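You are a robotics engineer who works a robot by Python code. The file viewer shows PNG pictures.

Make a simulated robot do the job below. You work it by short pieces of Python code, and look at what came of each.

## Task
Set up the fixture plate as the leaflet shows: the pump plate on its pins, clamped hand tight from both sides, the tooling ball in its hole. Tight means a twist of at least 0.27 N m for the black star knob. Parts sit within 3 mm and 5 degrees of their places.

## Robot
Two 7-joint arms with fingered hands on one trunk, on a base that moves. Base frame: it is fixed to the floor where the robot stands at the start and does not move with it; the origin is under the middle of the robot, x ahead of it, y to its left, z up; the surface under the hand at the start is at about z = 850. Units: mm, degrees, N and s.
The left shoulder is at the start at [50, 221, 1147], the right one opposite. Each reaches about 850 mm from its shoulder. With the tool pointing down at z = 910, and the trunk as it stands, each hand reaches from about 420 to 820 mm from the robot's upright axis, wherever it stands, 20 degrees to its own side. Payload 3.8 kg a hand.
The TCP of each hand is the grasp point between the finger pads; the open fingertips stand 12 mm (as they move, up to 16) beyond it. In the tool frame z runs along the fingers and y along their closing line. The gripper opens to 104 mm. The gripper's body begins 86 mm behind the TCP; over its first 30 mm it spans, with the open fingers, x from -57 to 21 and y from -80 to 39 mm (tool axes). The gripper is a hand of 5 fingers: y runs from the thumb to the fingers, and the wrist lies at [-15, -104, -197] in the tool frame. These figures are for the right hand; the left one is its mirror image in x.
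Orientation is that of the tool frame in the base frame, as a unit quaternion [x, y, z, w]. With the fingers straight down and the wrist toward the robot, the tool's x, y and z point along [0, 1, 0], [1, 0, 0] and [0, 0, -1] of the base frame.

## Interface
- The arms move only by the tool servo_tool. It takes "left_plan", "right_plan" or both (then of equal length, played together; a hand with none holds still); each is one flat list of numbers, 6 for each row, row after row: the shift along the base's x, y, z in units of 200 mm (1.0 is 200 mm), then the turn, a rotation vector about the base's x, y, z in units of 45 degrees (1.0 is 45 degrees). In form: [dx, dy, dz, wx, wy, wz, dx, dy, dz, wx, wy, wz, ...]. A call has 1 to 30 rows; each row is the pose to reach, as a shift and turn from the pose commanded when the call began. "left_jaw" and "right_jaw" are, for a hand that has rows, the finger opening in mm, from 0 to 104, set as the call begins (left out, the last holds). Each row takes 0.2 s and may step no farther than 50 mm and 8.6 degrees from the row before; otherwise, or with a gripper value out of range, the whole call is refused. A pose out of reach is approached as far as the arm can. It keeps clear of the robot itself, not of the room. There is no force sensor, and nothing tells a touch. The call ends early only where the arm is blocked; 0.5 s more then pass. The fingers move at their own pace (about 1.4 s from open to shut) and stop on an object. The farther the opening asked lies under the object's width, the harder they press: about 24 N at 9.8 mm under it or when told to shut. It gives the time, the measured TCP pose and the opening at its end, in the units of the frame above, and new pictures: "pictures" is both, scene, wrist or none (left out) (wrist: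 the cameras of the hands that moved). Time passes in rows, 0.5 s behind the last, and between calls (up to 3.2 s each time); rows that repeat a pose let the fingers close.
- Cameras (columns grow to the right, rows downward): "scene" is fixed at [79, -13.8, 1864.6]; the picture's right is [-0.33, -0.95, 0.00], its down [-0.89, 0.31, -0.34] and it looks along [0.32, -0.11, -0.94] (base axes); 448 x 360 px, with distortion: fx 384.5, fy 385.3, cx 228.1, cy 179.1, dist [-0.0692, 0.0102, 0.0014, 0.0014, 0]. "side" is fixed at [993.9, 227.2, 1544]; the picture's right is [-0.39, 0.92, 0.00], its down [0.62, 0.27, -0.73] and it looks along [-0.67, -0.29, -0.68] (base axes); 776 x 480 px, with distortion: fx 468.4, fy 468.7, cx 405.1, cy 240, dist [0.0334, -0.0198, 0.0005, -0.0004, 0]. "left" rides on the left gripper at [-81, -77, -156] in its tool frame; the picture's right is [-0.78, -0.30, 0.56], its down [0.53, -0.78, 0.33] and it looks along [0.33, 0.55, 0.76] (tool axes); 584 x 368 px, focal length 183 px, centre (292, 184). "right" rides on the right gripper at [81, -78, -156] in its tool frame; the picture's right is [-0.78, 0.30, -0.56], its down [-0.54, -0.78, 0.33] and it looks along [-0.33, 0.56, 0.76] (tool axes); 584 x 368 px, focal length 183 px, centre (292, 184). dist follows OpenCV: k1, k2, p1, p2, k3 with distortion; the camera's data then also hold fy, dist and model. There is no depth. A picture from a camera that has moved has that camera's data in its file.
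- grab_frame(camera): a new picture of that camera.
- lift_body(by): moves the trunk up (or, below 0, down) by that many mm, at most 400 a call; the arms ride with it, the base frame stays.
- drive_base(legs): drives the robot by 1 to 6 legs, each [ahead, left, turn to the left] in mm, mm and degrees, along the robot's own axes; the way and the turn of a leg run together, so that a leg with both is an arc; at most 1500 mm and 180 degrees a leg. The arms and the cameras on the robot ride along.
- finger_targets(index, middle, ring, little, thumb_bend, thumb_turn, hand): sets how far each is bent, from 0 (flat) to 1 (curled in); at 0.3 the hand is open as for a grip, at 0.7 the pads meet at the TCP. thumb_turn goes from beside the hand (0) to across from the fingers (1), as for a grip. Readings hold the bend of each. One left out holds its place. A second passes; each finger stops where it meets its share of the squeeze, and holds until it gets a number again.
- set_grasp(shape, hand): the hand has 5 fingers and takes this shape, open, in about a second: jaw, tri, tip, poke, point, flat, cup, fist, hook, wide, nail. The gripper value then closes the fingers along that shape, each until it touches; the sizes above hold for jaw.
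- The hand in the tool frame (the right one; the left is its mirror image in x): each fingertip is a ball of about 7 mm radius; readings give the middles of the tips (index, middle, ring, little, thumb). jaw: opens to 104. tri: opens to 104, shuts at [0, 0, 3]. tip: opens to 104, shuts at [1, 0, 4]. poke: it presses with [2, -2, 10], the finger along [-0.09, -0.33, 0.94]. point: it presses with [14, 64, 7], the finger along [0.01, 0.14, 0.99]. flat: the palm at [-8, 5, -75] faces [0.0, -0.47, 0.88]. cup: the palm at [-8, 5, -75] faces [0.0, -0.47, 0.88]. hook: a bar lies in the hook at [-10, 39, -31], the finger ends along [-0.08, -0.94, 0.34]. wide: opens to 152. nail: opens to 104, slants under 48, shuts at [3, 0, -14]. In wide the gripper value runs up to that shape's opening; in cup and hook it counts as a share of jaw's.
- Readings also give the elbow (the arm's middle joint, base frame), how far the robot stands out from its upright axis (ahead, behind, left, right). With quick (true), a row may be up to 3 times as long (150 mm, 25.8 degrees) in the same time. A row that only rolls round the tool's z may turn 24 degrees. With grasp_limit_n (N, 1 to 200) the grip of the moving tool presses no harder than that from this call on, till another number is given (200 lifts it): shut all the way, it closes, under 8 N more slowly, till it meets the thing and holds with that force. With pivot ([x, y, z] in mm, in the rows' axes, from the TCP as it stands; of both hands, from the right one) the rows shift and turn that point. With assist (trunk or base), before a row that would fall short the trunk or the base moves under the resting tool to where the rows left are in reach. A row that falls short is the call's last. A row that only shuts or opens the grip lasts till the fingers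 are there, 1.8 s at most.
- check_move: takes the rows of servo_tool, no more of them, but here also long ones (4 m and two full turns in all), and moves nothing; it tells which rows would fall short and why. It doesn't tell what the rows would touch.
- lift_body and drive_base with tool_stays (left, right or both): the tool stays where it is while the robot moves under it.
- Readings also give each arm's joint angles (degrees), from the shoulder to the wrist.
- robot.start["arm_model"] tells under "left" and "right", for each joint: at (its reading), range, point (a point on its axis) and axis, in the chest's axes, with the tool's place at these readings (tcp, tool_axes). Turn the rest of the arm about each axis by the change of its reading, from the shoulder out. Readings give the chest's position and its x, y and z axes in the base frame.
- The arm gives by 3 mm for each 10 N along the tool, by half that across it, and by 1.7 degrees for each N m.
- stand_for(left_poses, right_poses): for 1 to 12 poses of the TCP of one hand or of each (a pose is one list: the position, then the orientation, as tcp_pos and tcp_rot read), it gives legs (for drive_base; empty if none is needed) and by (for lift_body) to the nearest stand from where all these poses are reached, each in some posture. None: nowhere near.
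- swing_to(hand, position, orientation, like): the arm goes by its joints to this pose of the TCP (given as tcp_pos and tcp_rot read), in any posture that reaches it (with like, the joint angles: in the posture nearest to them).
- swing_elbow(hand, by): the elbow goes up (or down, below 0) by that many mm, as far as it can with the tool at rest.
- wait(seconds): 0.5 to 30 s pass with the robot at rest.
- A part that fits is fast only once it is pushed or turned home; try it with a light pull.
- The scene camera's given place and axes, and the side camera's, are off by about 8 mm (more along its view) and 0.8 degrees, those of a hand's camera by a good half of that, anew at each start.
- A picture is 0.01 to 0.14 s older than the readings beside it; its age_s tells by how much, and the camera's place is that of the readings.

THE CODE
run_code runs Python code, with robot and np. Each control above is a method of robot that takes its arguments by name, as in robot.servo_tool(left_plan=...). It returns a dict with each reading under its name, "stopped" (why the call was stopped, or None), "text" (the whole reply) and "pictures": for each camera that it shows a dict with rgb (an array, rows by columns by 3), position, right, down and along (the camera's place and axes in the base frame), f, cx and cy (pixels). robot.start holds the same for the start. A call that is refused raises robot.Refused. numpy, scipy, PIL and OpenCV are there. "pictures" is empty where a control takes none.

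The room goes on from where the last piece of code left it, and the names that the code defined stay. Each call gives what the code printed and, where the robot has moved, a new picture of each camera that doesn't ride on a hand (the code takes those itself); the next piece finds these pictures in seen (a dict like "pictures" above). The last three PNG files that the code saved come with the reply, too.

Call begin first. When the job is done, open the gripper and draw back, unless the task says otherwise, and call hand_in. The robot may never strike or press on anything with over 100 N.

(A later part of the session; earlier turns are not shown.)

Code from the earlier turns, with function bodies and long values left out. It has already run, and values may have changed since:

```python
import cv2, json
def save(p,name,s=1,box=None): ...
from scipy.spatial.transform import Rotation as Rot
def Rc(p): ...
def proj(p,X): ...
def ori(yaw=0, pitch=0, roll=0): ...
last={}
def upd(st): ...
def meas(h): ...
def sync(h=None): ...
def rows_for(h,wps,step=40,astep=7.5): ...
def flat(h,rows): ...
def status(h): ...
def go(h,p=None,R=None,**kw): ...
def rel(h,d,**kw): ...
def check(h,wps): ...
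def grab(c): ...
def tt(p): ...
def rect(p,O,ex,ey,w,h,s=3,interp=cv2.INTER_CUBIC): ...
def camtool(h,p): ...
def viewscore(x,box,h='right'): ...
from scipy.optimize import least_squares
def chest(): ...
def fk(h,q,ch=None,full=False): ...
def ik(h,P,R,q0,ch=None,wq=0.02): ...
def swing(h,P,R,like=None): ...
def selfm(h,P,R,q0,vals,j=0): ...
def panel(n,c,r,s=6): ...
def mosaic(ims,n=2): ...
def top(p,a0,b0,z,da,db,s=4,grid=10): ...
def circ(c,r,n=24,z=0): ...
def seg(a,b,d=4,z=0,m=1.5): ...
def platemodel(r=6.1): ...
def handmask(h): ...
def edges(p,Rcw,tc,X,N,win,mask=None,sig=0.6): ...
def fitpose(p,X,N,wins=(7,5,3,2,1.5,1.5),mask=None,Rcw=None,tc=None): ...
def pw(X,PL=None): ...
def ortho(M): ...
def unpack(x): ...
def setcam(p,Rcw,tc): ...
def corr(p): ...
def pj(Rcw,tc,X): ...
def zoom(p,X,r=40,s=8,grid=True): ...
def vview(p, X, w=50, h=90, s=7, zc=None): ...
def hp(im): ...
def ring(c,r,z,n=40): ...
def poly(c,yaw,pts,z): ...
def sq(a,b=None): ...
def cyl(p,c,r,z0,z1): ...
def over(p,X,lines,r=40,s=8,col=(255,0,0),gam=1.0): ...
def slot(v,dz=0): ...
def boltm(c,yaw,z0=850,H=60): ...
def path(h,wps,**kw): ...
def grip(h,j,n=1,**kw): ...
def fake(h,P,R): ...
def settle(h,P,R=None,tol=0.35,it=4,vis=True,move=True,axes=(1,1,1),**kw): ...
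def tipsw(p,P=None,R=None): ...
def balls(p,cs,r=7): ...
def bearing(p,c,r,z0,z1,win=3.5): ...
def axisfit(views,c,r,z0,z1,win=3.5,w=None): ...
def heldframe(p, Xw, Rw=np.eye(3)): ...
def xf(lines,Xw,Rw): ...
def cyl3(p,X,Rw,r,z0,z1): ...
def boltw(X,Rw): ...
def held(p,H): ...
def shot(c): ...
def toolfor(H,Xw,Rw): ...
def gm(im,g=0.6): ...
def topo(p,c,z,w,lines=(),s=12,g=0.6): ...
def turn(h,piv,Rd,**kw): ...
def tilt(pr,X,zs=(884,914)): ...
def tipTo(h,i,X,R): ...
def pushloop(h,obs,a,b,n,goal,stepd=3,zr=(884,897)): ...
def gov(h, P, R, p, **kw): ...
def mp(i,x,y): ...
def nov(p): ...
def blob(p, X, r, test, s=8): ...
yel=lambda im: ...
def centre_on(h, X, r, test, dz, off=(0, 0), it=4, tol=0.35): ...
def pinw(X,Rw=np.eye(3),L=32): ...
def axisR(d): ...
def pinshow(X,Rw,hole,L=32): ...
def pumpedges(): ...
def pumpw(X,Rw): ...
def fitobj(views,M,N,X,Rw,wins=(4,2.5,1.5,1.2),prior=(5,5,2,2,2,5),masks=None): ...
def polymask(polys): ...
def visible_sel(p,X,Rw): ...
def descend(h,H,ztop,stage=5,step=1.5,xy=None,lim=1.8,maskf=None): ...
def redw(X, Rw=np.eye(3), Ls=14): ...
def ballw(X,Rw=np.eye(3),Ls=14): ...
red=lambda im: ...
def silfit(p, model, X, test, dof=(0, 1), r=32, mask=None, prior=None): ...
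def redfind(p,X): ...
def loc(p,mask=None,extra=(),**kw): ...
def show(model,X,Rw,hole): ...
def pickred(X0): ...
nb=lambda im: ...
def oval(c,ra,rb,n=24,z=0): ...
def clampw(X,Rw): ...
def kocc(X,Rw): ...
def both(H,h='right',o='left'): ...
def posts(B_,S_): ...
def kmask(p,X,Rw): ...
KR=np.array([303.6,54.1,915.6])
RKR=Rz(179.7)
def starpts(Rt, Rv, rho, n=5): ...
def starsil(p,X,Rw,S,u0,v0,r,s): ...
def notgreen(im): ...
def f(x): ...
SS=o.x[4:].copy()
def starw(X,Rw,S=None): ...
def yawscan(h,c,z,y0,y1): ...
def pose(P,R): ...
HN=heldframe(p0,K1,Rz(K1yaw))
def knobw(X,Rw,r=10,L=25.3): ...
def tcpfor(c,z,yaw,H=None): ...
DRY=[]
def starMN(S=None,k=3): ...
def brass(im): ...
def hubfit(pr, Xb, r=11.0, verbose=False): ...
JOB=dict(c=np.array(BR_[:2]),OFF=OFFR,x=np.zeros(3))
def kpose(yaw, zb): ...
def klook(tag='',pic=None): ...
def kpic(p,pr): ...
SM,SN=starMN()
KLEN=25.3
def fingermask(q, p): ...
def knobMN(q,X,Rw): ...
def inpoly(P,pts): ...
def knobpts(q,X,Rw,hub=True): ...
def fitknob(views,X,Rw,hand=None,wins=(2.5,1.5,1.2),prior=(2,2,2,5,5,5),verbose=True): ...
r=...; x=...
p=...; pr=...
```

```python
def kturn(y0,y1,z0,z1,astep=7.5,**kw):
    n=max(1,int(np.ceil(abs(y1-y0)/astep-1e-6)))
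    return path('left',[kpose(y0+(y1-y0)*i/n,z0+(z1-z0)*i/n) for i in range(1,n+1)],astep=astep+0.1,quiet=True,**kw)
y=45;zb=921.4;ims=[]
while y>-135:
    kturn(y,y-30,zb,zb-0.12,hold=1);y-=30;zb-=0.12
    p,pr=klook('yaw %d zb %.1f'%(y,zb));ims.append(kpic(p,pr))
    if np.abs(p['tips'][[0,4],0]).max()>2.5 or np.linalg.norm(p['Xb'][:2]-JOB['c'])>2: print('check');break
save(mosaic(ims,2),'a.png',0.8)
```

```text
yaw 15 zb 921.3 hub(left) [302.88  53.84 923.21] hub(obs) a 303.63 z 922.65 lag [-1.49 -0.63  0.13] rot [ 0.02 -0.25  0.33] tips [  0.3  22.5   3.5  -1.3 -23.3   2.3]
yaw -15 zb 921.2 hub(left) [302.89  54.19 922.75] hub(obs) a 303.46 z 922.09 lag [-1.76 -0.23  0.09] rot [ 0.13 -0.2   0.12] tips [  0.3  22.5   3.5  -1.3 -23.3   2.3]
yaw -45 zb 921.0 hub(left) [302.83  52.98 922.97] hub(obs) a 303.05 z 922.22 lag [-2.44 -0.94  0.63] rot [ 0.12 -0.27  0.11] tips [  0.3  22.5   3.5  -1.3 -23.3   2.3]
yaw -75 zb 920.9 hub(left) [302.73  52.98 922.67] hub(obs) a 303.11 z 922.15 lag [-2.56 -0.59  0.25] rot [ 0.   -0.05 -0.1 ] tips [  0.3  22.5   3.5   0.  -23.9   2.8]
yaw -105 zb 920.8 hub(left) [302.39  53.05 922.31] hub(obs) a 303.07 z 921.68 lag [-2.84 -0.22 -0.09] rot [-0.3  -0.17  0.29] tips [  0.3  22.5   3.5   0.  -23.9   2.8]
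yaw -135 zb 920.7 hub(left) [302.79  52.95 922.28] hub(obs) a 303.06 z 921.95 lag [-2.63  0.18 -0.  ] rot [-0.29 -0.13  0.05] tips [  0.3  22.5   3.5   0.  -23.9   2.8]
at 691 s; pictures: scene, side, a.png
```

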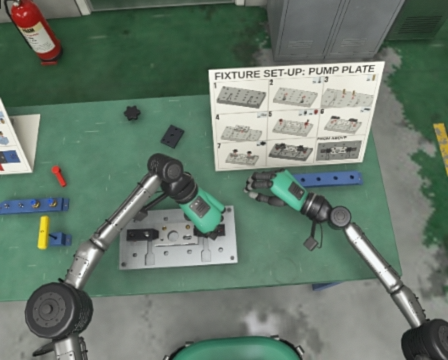

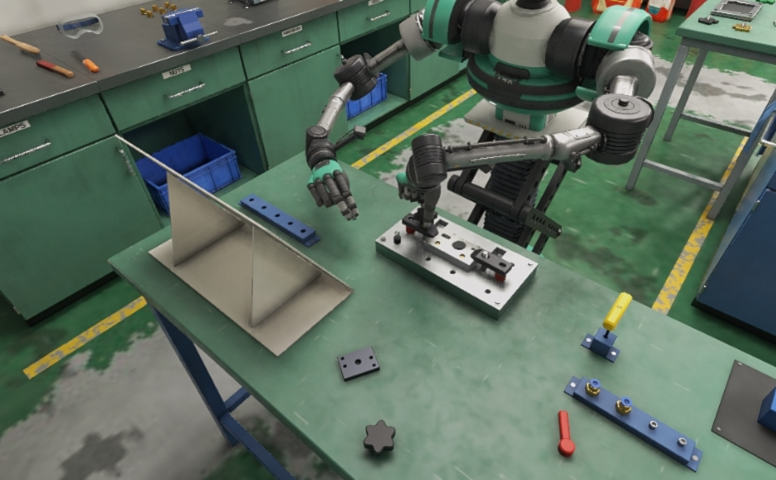

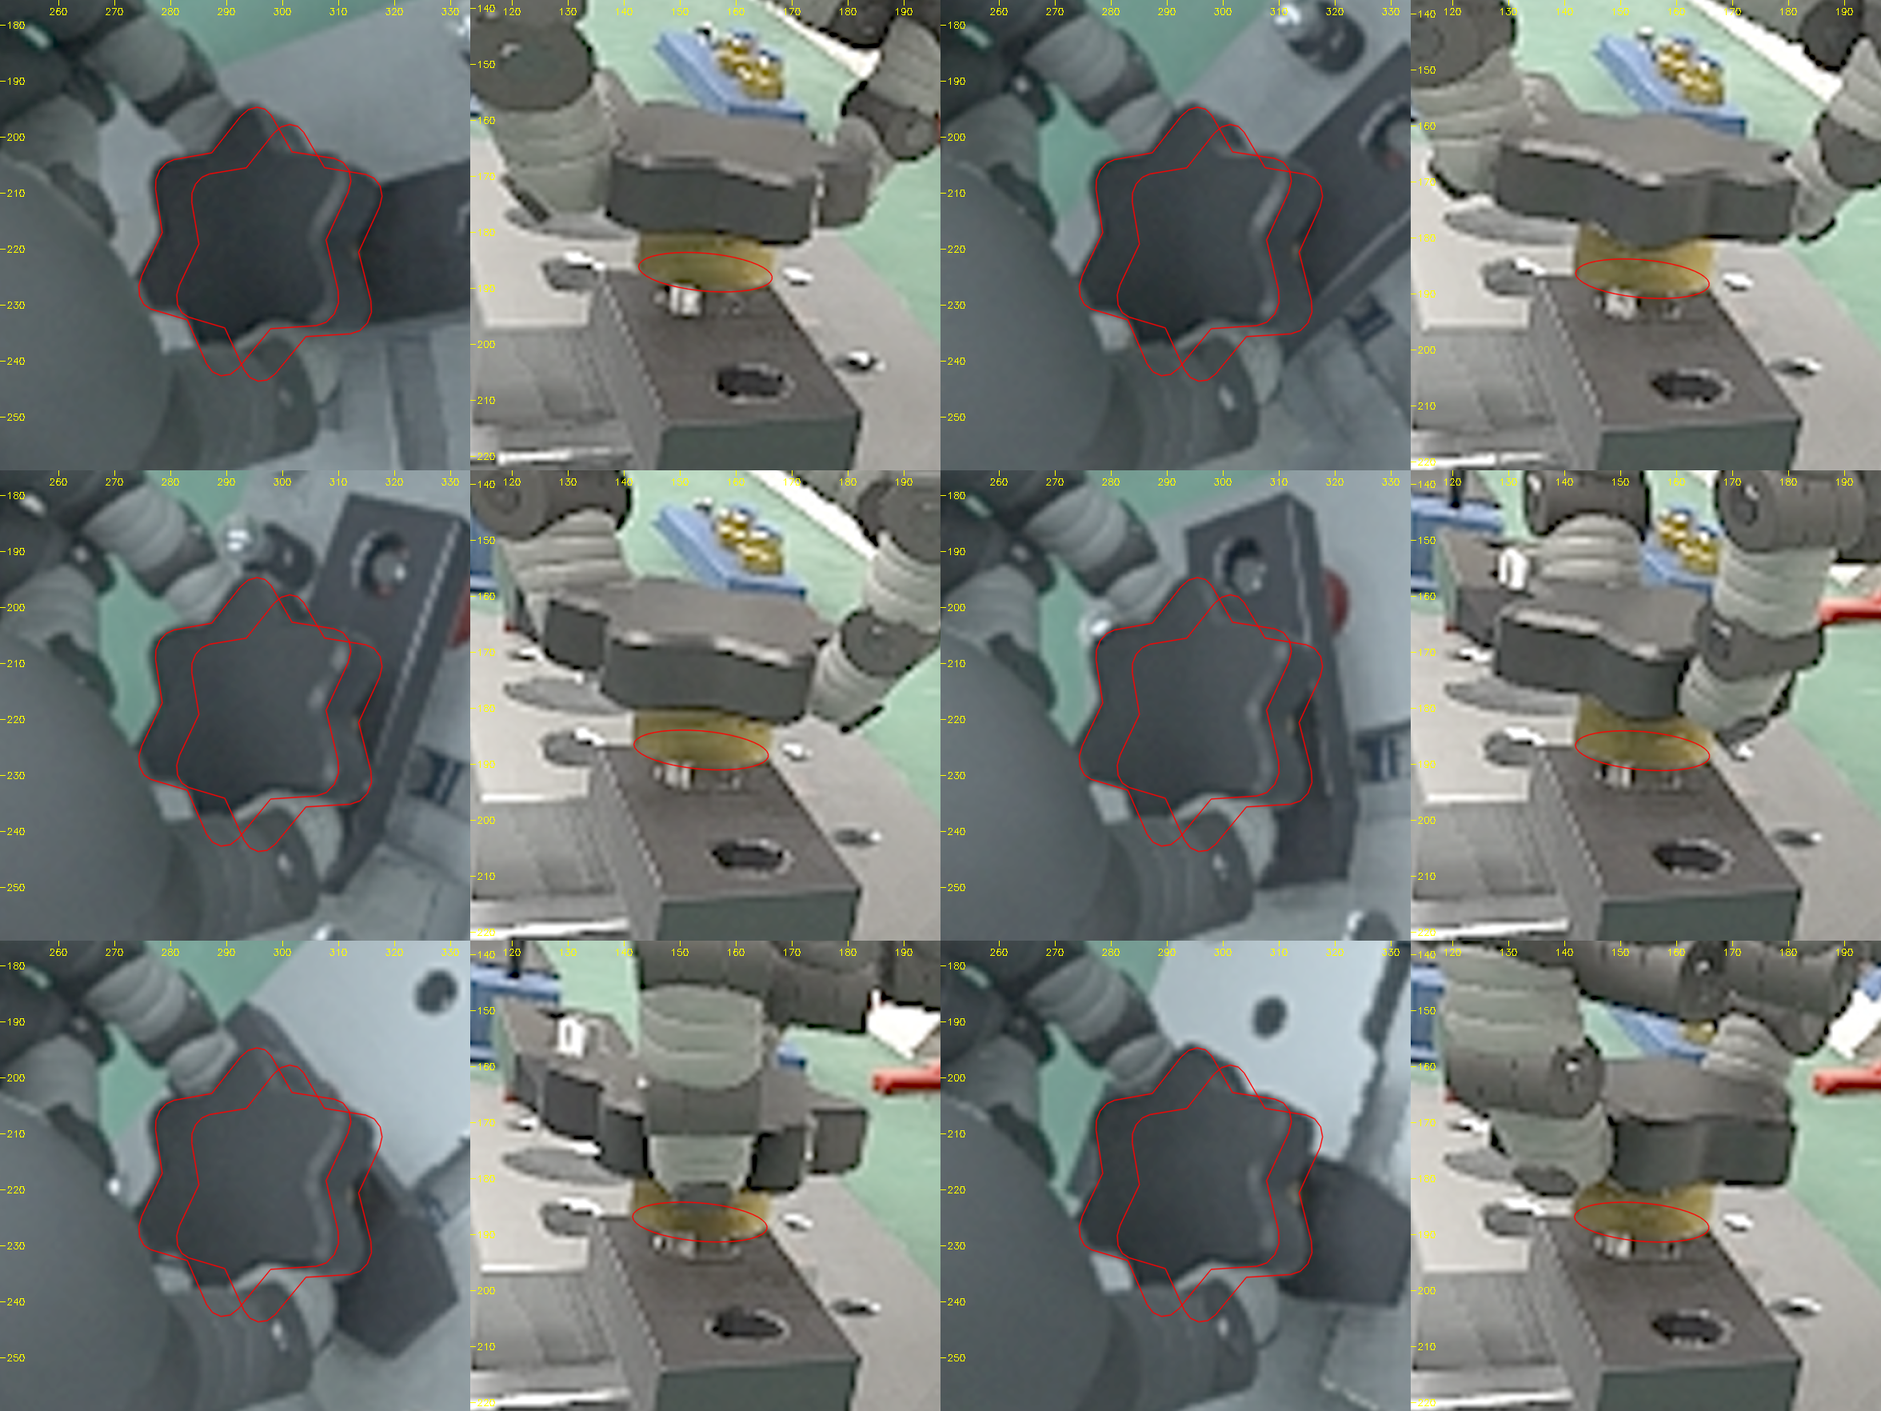

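```python
def kopen(y,zb):
    go('left',*kpose(y,zb),quiet=True)
    go('left',jaw=40,hold=1,quiet=True);go('left',jaw=58,hold=2,quiet=True)
def kback(y0,y1,zb):
    kturn(y0,y1+4,zb,zb,astep=15);kturn(y1+4,y1,zb,zb,astep=4,hold=1)
def kclose(n=8):
    go('left',jaw=44,hold=1,quiet=True,grasp_limit_n=n);go('left',jaw=0,hold=4,quiet=True,grasp_limit_n=n)
kopen(-135,922.0)
p,pr=klook('open');i1=kpic(p,pr)
kback(-135,45,922.0)
p,pr=klook('back');i2=kpic(p,pr)
save(mosaic([i1,i2],1),'a.png')
```

```text
open hub(left) [302.95  52.91 921.82] hub(obs) a 303.27 z 921.80 lag [-2.45  0.06 -1.78] rot [-0.09 -0.06  0.01] tips [ -0.2  35.2   3.8   0.4 -37.6   2.7]
back hub(left) [301.96  53.25 922.38] hub(obs) a 303.17 z 921.94 lag [-2.29 -0.95 -1.52] rot [ 0.09 -0.19  0.12] tips [ -0.5  36.5   3.9   0.4 -37.6   2.7]
at 697 s; pictures: scene, side, a.png
```

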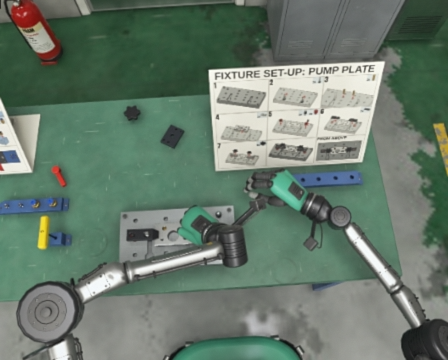

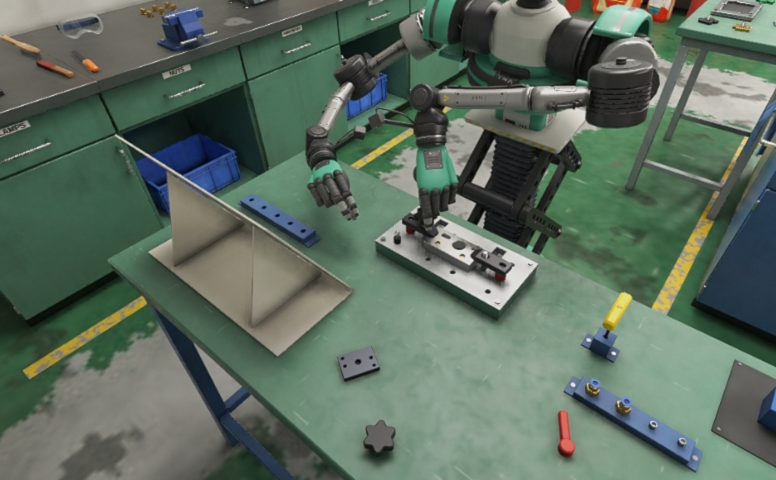

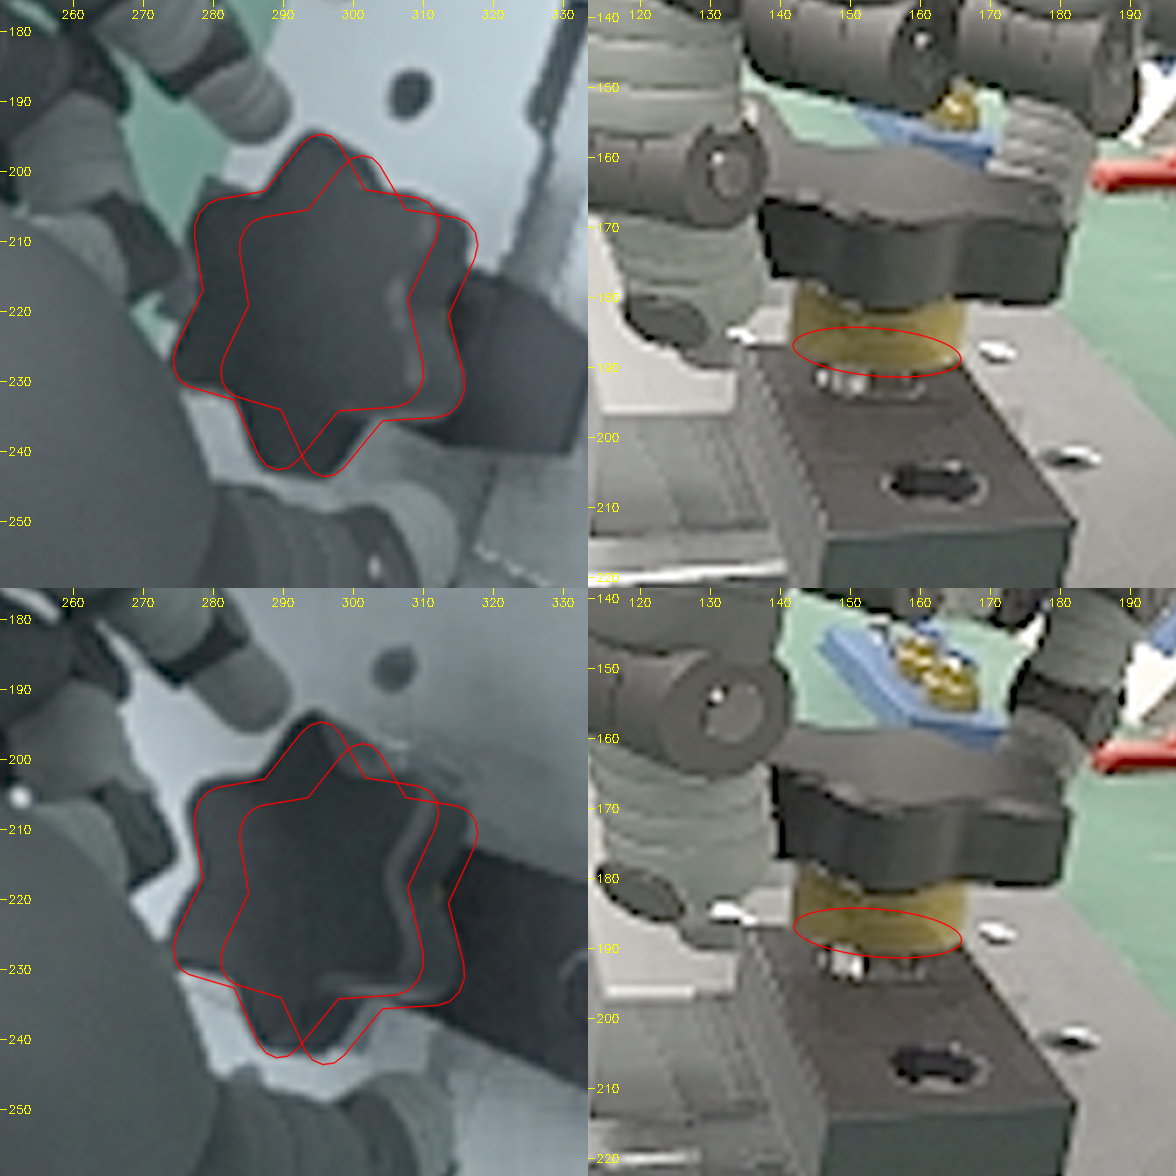

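```python
JOB['x']=np.array([0.0,-0.1,0])
zk=921.9;ims=[]
for k in range(2):
    kclose(8)
    kturn(45,-135,zk-0.2,zk-1.3,astep=10,hold=1)
    p,pr=klook('turned');ims.append(kpic(p,pr))
    kopen(-135,zk-1.0)
    p,pr=klook('open');zk=pr['Xo'][2]
    kback(-135,45,zk)
p,pr=klook('back');ims.append(kpic(p,pr))
save(mosaic(ims,1),'a.png',0.8)
```

```text
turned hub(left) [302.56  53.68 921.52] hub(obs) a 303.42 z 920.88 lag [-3.19  0.56 -0.69] rot [-0.12 -0.2  -0.  ] tips [ -0.4  23.3   3.8   0.6 -23.1   2.7]
open hub(left) [302.08  53.37 921.01] hub(obs) a 303.28 z 920.83 lag [-3.61  0.2  -1.49] rot [-0.   -0.04  0.05] tips [  0.5  36.3   3.6   0.1 -36.7   2.8]
turned hub(left) [302.62  53.45 920.23] hub(obs) a 303.74 z 920.07 lag [-3.02  0.36 -0.89] rot [-0.24  0.08  0.26] tips [ -0.4  21.8   3.7  -0.6 -24.8   2.7]
open hub(left) [302.44  53.64 919.04] hub(obs) a 303.66 z 920.08 lag [-3.21  0.48 -2.38] rot [-0.07  0.04  0.28] tips [ -0.5  36.1   3.9   0.  -36.9   2.8]
!! large error [-4.9  -0.97 -1.68]
back hub(left) [302.64  54.02 919.96] hub(obs) a 303.71 z 920.08 lag [-1.78 -0.47 -2.03] rot [0.05 0.14 0.23] tips [ -0.5  36.1   3.9   0.  -36.9   2.8]
at 725 s; pictures: scene, side, a.png
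```

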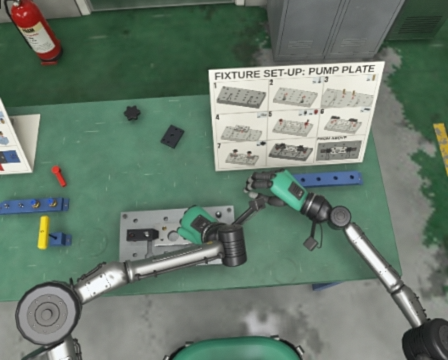

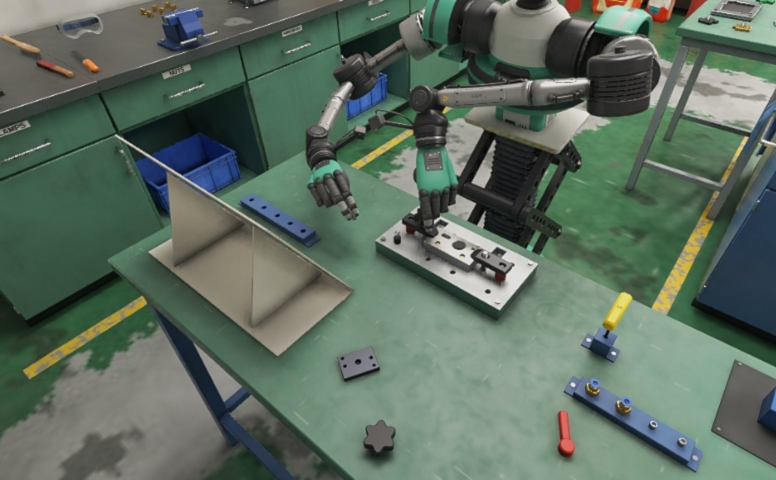

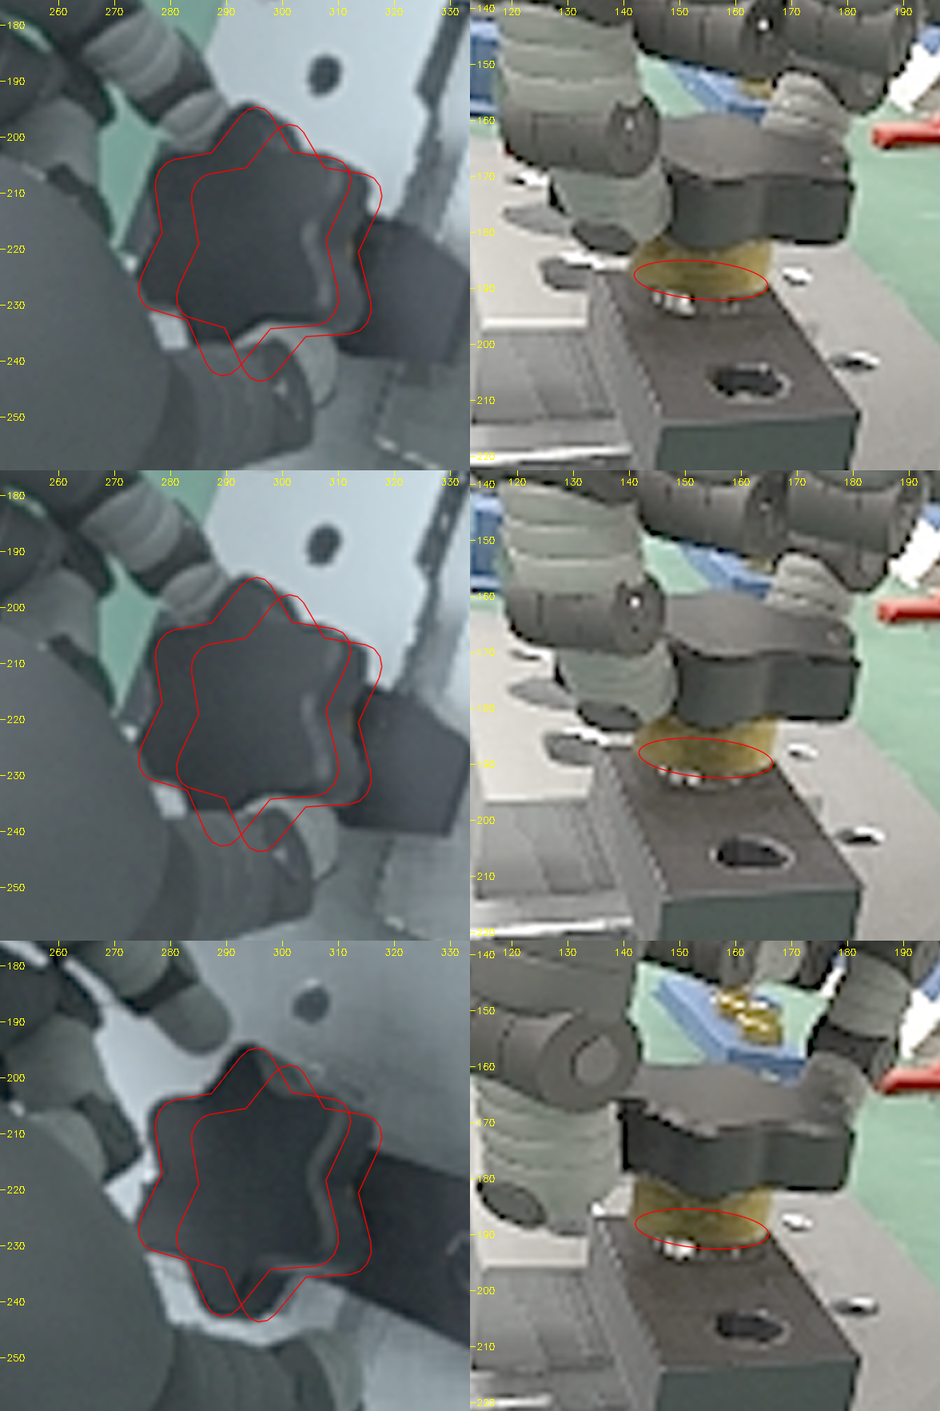

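```python
JOB['c']=np.array([303.4,53.75])
def kslip(p):
    x,r=fitknob([p],*held(p,HN),hand=p,prior=(2,2,0.5,0.5,0.5,8),wins=(3,2,1.2),verbose=False)
    d=Rot.from_matrix(r@held(p,HN)[1].T).as_rotvec();return np.degrees(d[2]),x
ims=[]
for k in range(3):
    kclose(8)
    kturn(45,-135,zk-0.2,zk-1.1,astep=10,hold=1)
    p,pr=klook('turned');ims.append(kpic(p,pr));s_,x_=kslip(p);print('   slip',s_,x_,last['left_joint angles'])
    kopen(-135,zk-0.9)
    p,pr=klook('open');zk=pr['Xo'][2];s2,x_=kslip(p);print('   slip',s2,x_)
    if abs(s2)>6: break
    kback(-135,45,zk)
print(last['left_joint angles'],last['left_elbow'])
save(mosaic(ims,1),'a.png',0.8)
```

```text
turned hub(left) [302.8   53.35 919.35] hub(obs) a 303.82 z 919.53 lag [-3.31  0.22 -1.23] rot [-0.3  -0.03 -0.01] tips [ -1.3  22.    3.7   0.4 -24.9   3.1]
   slip -0.17433064963480177 [302.11  52.3  944.24] [96.8, 23.4, -91.3, 64.2, 127.1, -90.9, -94.6]
open hub(left) [302.89  53.34 919.01] hub(obs) a 303.70 z 919.68 lag [-3.23  0.17 -1.78] rot [-0.2  -0.06 -0.  ] tips [  0.   36.4   3.6  -0.2 -36.2   3. ]
   slip 0.6403772660136279 [302.24  52.39 943.84]
turned hub(left) [304.33  53.04 919.15] hub(obs) a 304.61 z 918.50 lag [-1.78 -0.09 -1.02] rot [-0.31 -0.02  0.22] tips [  0.2  24.8   4.5  -0.8 -24.7   3.2]
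   slip 2.427683855965213 [303.11  51.52 944.07] [97.3, 23.2, -92.1, 63.9, 127.8, -90.6, -94.8]
open hub(left) [304.56  52.94 918.79] hub(obs) a 303.54 z 918.51 lag [-1.56 -0.24 -1.58] rot [-0.19 -0.05  0.21] tips [ -0.6  36.4   3.7  -0.7 -37.4   2.5]
   slip 2.2689425500557294 [302.54  52.88 943.76]
turned hub(left) [304.    54.03 917.95] hub(obs) a 304.63 z 917.00 lag [-2.15  0.91 -1.06] rot [-0.32 -0.14 -0.01] tips [  0.2  23.1   4.2   0.2 -25.6   2.6]
   slip 0.5472202052097984 [303.17  52.4  942.88] [98.8, 23.4, -94.5, 64.4, 129.6, -89.6, -95.6]
open hub(left) [304.16  53.8  917.97] hub(obs) a 304.06 z 917.55 lag [-2.03  0.67 -1.25] rot [-0.31 -0.24  0.02] tips [  0.1  35.5   3.5  -1.2 -36.3   3.3]
   slip 1.0973800053806793 [302.63  52.83 942.89]
[118.5, 16.9, -115.8, 99.6, 76.4, -89.5, 125.9] [180.5, 240.0, 1247.5]
at 768 s; pictures: scene, side, a.png
```

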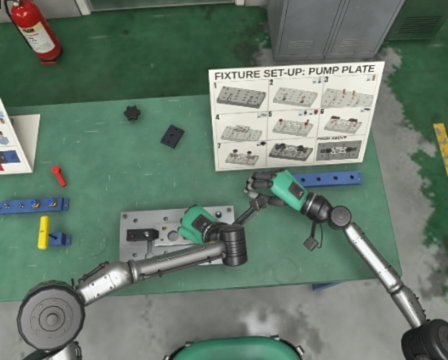

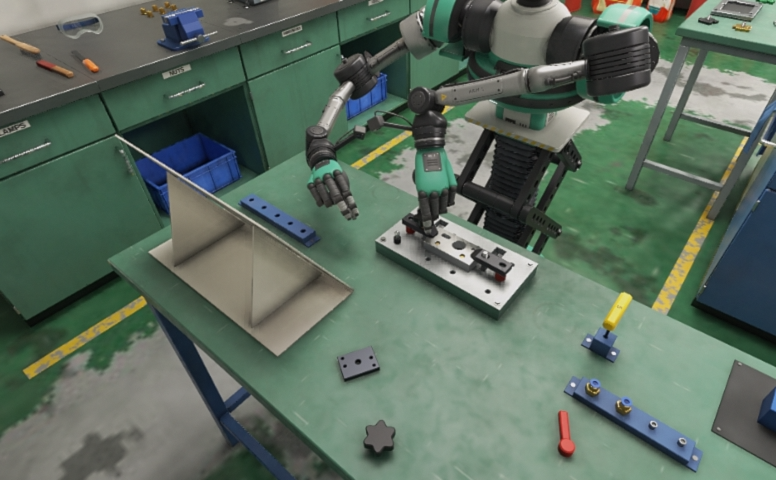

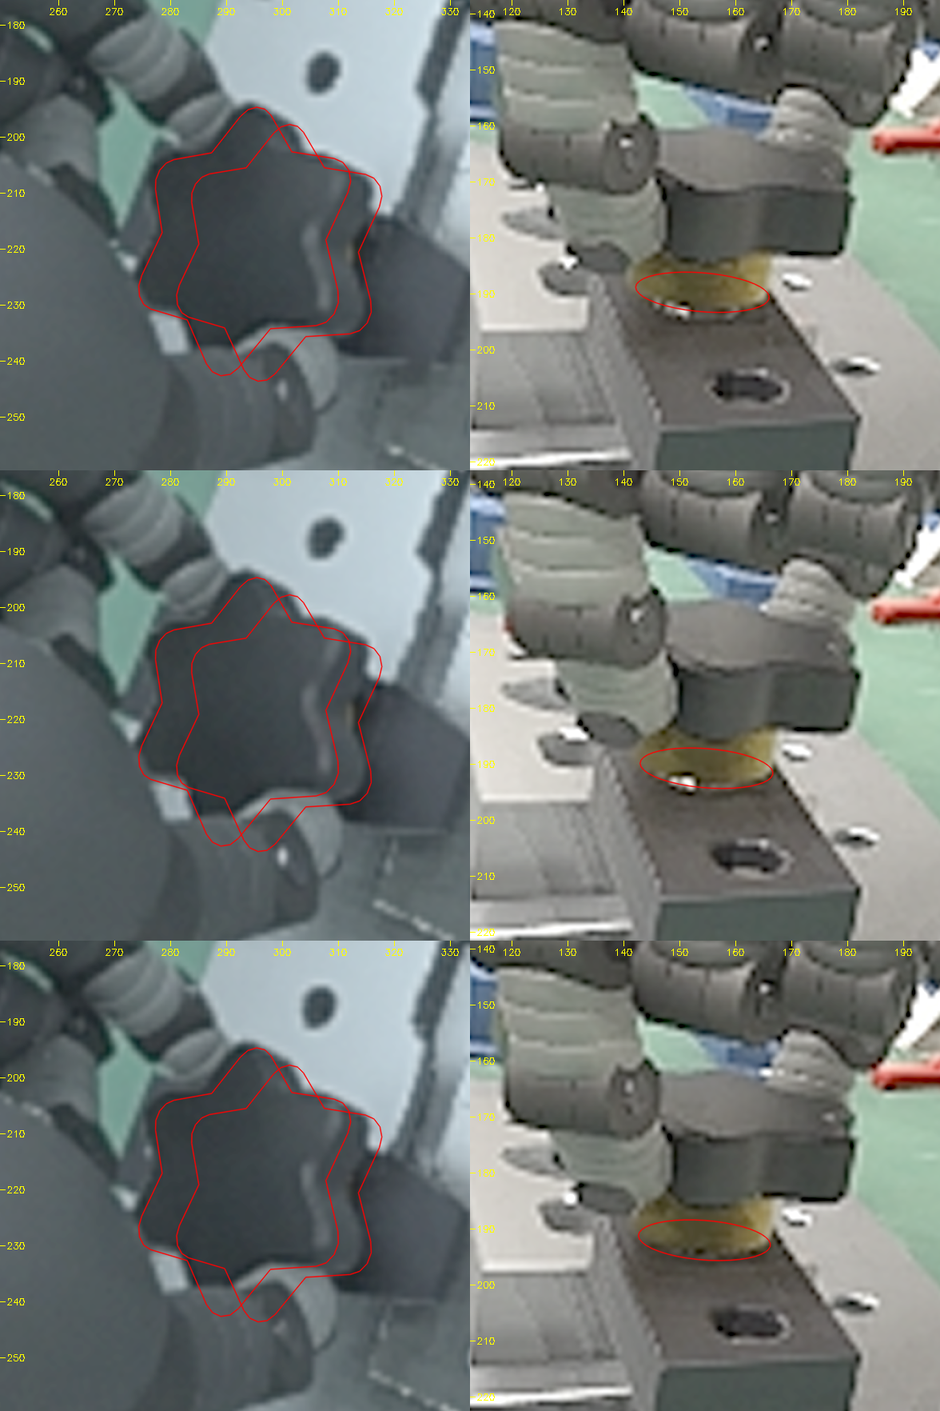

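```python
go('left',*kpose(45,zk+22),step=8,quiet=True)
st=upd(robot.swing_elbow(hand='left',by=-70));print(st['text'].split('\n')[-1],last['left_joint angles'],last['left_elbow']);status('left')
go('left',*kpose(48,zk+22),hold=1)
go('left',*kpose(48,zk),step=6,hold=1,quiet=True);kturn(48,45,zk,zk,hold=1)
p,pr=klook('ready');print(kslip(p))
def stages(y,zk,yend=-135,dy=15,lim=4.5):
    ims=[];hit=False
    while y>yend:
        kturn(y,y-dy,zk-0.2,zk-0.2-dy/200,astep=5,hold=1);y-=dy;zk-=dy/200
        p,pr=klook('yaw %d'%y);s_,x_=kslip(p);print('     slip %.1f'%s_,x_,'open',last['left_opening'])
        if s_>lim or np.abs(p['tips'][[0,4],0]).max()>2.6: hit=True;break
    return y,zk,hit,p,pr
save(kpic(p,pr),'a.png')
```

```text
chest axes: [[0.9555, -0.2641, -0.1312], [0.2664, 0.9639, -0.0002], [0.1265, -0.0347, 0.9914]] [106.1, 21.9, -98.2, 99.9, 65.3, -103.6, 120.0] [193.4, 259.9, 1190.9]
left t=770 pos [304.08  54.55 962.6 ] err [-1.88 -0.43 -0.85] rot err [ 0.22 -0.06  0.09] open 58.1 q [106.1, 21.9, -98.2, 99.9, 65.3, -103.6, 120.0]
left t=770 pos [303.68  54.12 962.3 ] err [-2.26 -0.91 -1.15] rot err [ 0.28  0.17 -0.24] open 58.1 q [106.7, 20.9, -98.9, 98.8, 66.8, -104.4, 122.4]
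ready hub(left) [304.18  53.55 917.92] hub(obs) a 303.90 z 916.91 lag [-0.69 -1.1  -1.52] rot [0.28 0.07 0.32] tips [  0.1  35.5   3.5  -1.2 -36.3   3.3]
(np.float64(-0.2549669362449511), array([303.74,  54.96, 942.86]))
at 772 s; pictures: scene, side, a.png
```

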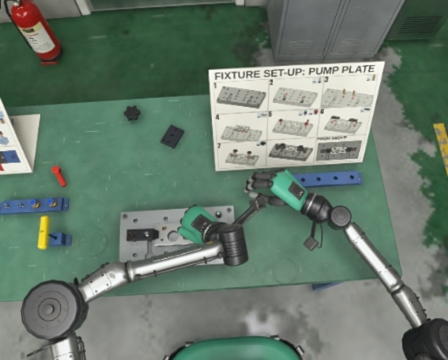

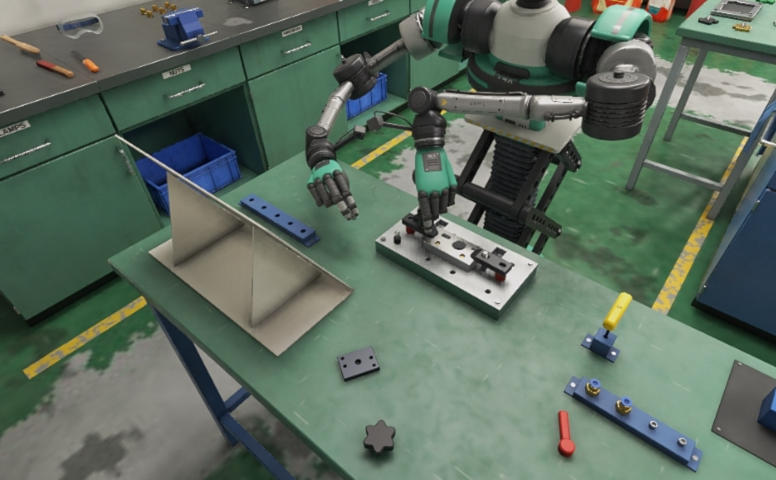

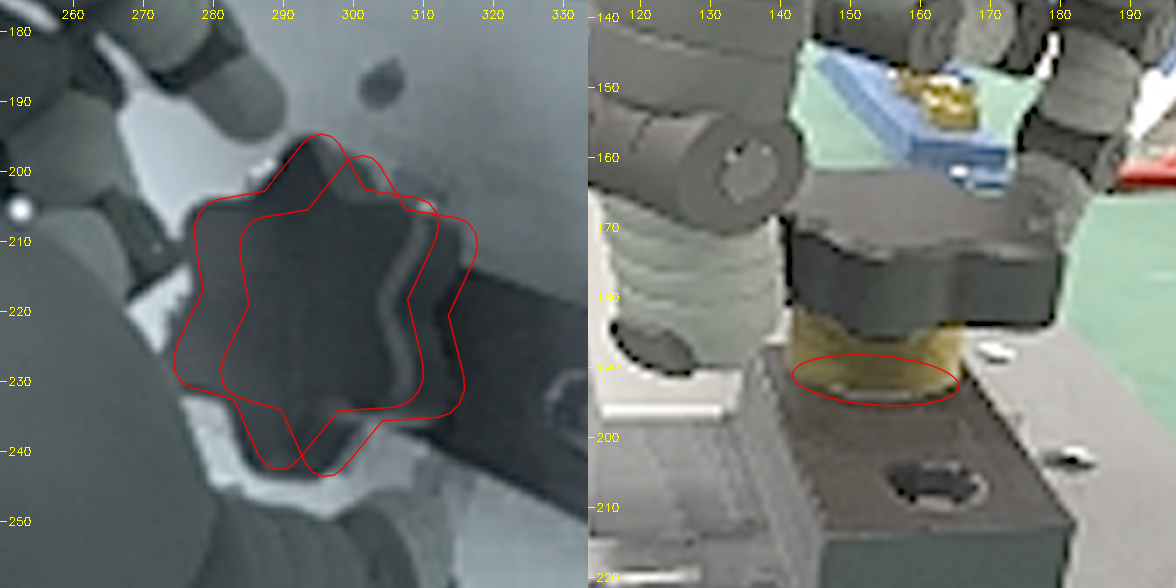

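```python
kclose(6)
y,zk,hit,p,pr=stages(45,zk,dy=20)
print(y,zk,hit)
save(kpic(p,pr),'a.png')
```

```text
yaw 25 hub(left) [303.92  53.6  918.35] hub(obs) a 304.92 z 917.64 lag [-0.99 -1.26 -0.74] rot [0.3  0.14 0.08] tips [  0.5  23.8   3.6  -0.6 -26.    2.3]
     slip 1.7 [305.12  54.33 943.29] open 33.4
yaw 5 hub(left) [303.18  53.52 917.61] hub(obs) a 304.72 z 917.48 lag [-1.84 -1.24 -1.24] rot [-0.15  0.22 -0.12] tips [  0.5  23.8   3.6  -0.6 -26.    2.3]
     slip 2.4 [305.05  54.53 942.68] open 35.4
yaw -15 hub(left) [303.59  53.96 917.74] hub(obs) a 304.95 z 917.43 lag [-1.61 -0.9  -0.81] rot [ 0.28  0.27 -0.06] tips [ -0.3  23.1   4.8   0.2 -24.4   2.8]
     slip 0.6 [305.4   54.03 942.71] open 32.6
yaw -35 hub(left) [303.74  53.92 917.86] hub(obs) a 305.00 z 917.34 lag [-2.06 -0.55 -0.46] rot [ 0.14 -0.26  0.03] tips [  0.1  23.8   4.7  -1.2 -25.9   2.7]
     slip 2.5 [305.42  53.41 942.86] open 34.4
yaw -55 hub(left) [303.97  53.05 917.69] hub(obs) a 304.86 z 917.19 lag [-2.04 -1.17 -0.53] rot [ 0.18 -0.21  0.12] tips [  0.1  23.8   4.7   0.  -25.8   2.2]
     slip 0.7 [305.36  52.2  942.73] open 34.3
yaw -75 hub(left) [303.78  53.93 917.21] hub(obs) a 304.74 z 917.01 lag [-2.25 -0.1  -1.04] rot [ 0.23 -0.08  0.09] tips [  0.1  23.8   4.7   0.8 -25.4   3.1]
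     slip 1.8 [304.9   51.84 942.23] open 35.4
yaw -95 hub(left) [304.6   53.18 916.86] hub(obs) a 304.44 z 916.67 lag [-1.42 -0.72 -1.37] rot [ 0.2  -0.23  0.01] tips [  0.3  24.1   2.9   0.4 -26.8   2.6]
     slip 2.5 [305.24  51.12 941.87] open 35.5
yaw -115 hub(left) [304.26  52.24 916.4 ] hub(obs) a 305.23 z 915.94 lag [-1.77 -1.32 -1.76] rot [-0.04 -0.17  0.1 ] tips [ -0.3  24.3   3.9   0.5 -24.7   2.6]
     slip 1.9 [304.13  49.94 941.33] open 36.2
yaw -135 hub(left) [304.19  53.32 916.94] hub(obs) a 304.62 z 916.03 lag [-2.    0.16 -1.11] rot [-0.22 -0.24 -0.01] tips [ -1.3  22.4   3.9   0.5 -24.7   2.6]
     slip 0.6 [303.01  51.62 941.93] open 33.8
-135 916.6496275054781 False
at 786 s; pictures: scene, side, a.png
```

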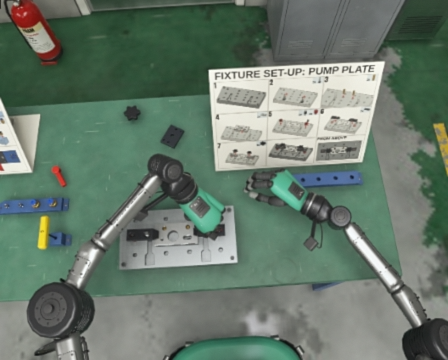

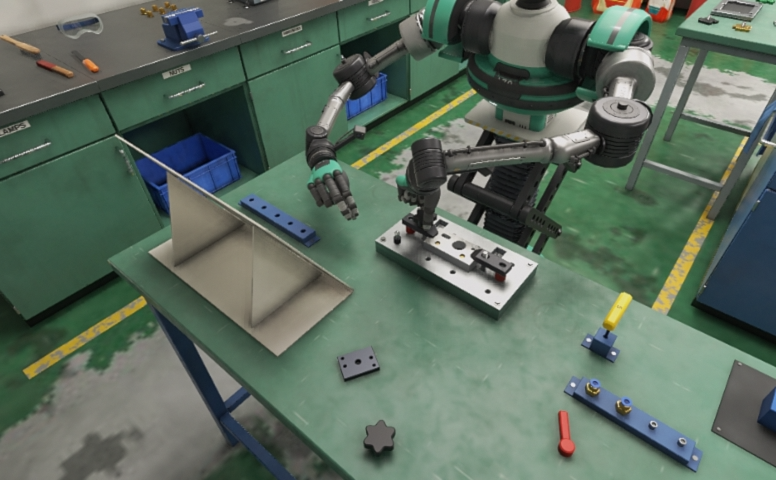

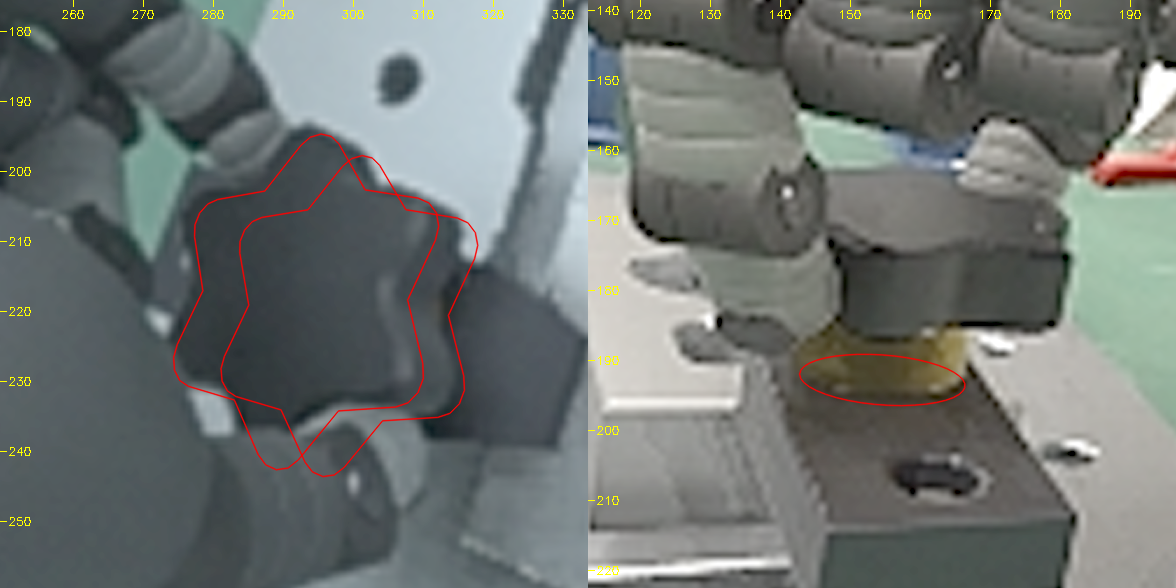

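```python
x,r=fitknob([p,pr],*held(p,HN),hand=p,prior=(3,3,3,5,5,5),wins=(3,2,1.2));print(heldframe(p,x,r)[0])
i1=mosaic([over(p,x,starw(x,r),r=42,s=9,gam=0.6),over(pr,[*JOB['c'],932],knobw(x,r,10.5),r=42,s=9,gam=0.6)])
kopen(-135,zk)
p,pr=klook('open')
x,r=fitknob([p,pr],*held(p,HN),hand=p,prior=(3,3,3,5,5,5),wins=(3,2,1.2));print(heldframe(p,x,r)[0])
i2=mosaic([over(p,x,starw(x,r),r=42,s=9,gam=0.6),over(pr,[*JOB['c'],932],lambda q:knobw(x,r,10.5)(q)+clampw(KR,RKR)[:2],r=42,s=9,gam=0.6)])
save(mosaic([i1,i2],1),'a.png')
```

```text
knob [303.32  52.7  943.89] hub [303.63  53.62 918.61] ypr [-44.08   0.95   2.  ] axis tilt [-0.71 -2.09] n [34, 43] med 0.33
[ 0.43  0.   -4.95]
open hub(left) [304.27  53.33 916.46] hub(obs) a 303.92 z 916.57 lag [-1.93  0.18 -1.8 ] rot [-0.25 -0.25 -0.08] tips [ -0.3  35.9   3.8  -0.3 -36.9   2.8]
knob [302.96  53.91 943.83] hub [303.07  54.61 918.54] ypr [-44.02   0.93   1.31] axis tilt [-0.25 -1.59] n [43, 61] med 0.37
[-0.71 -0.53 -5.38]
at 789 s; pictures: scene, side, a.png
```

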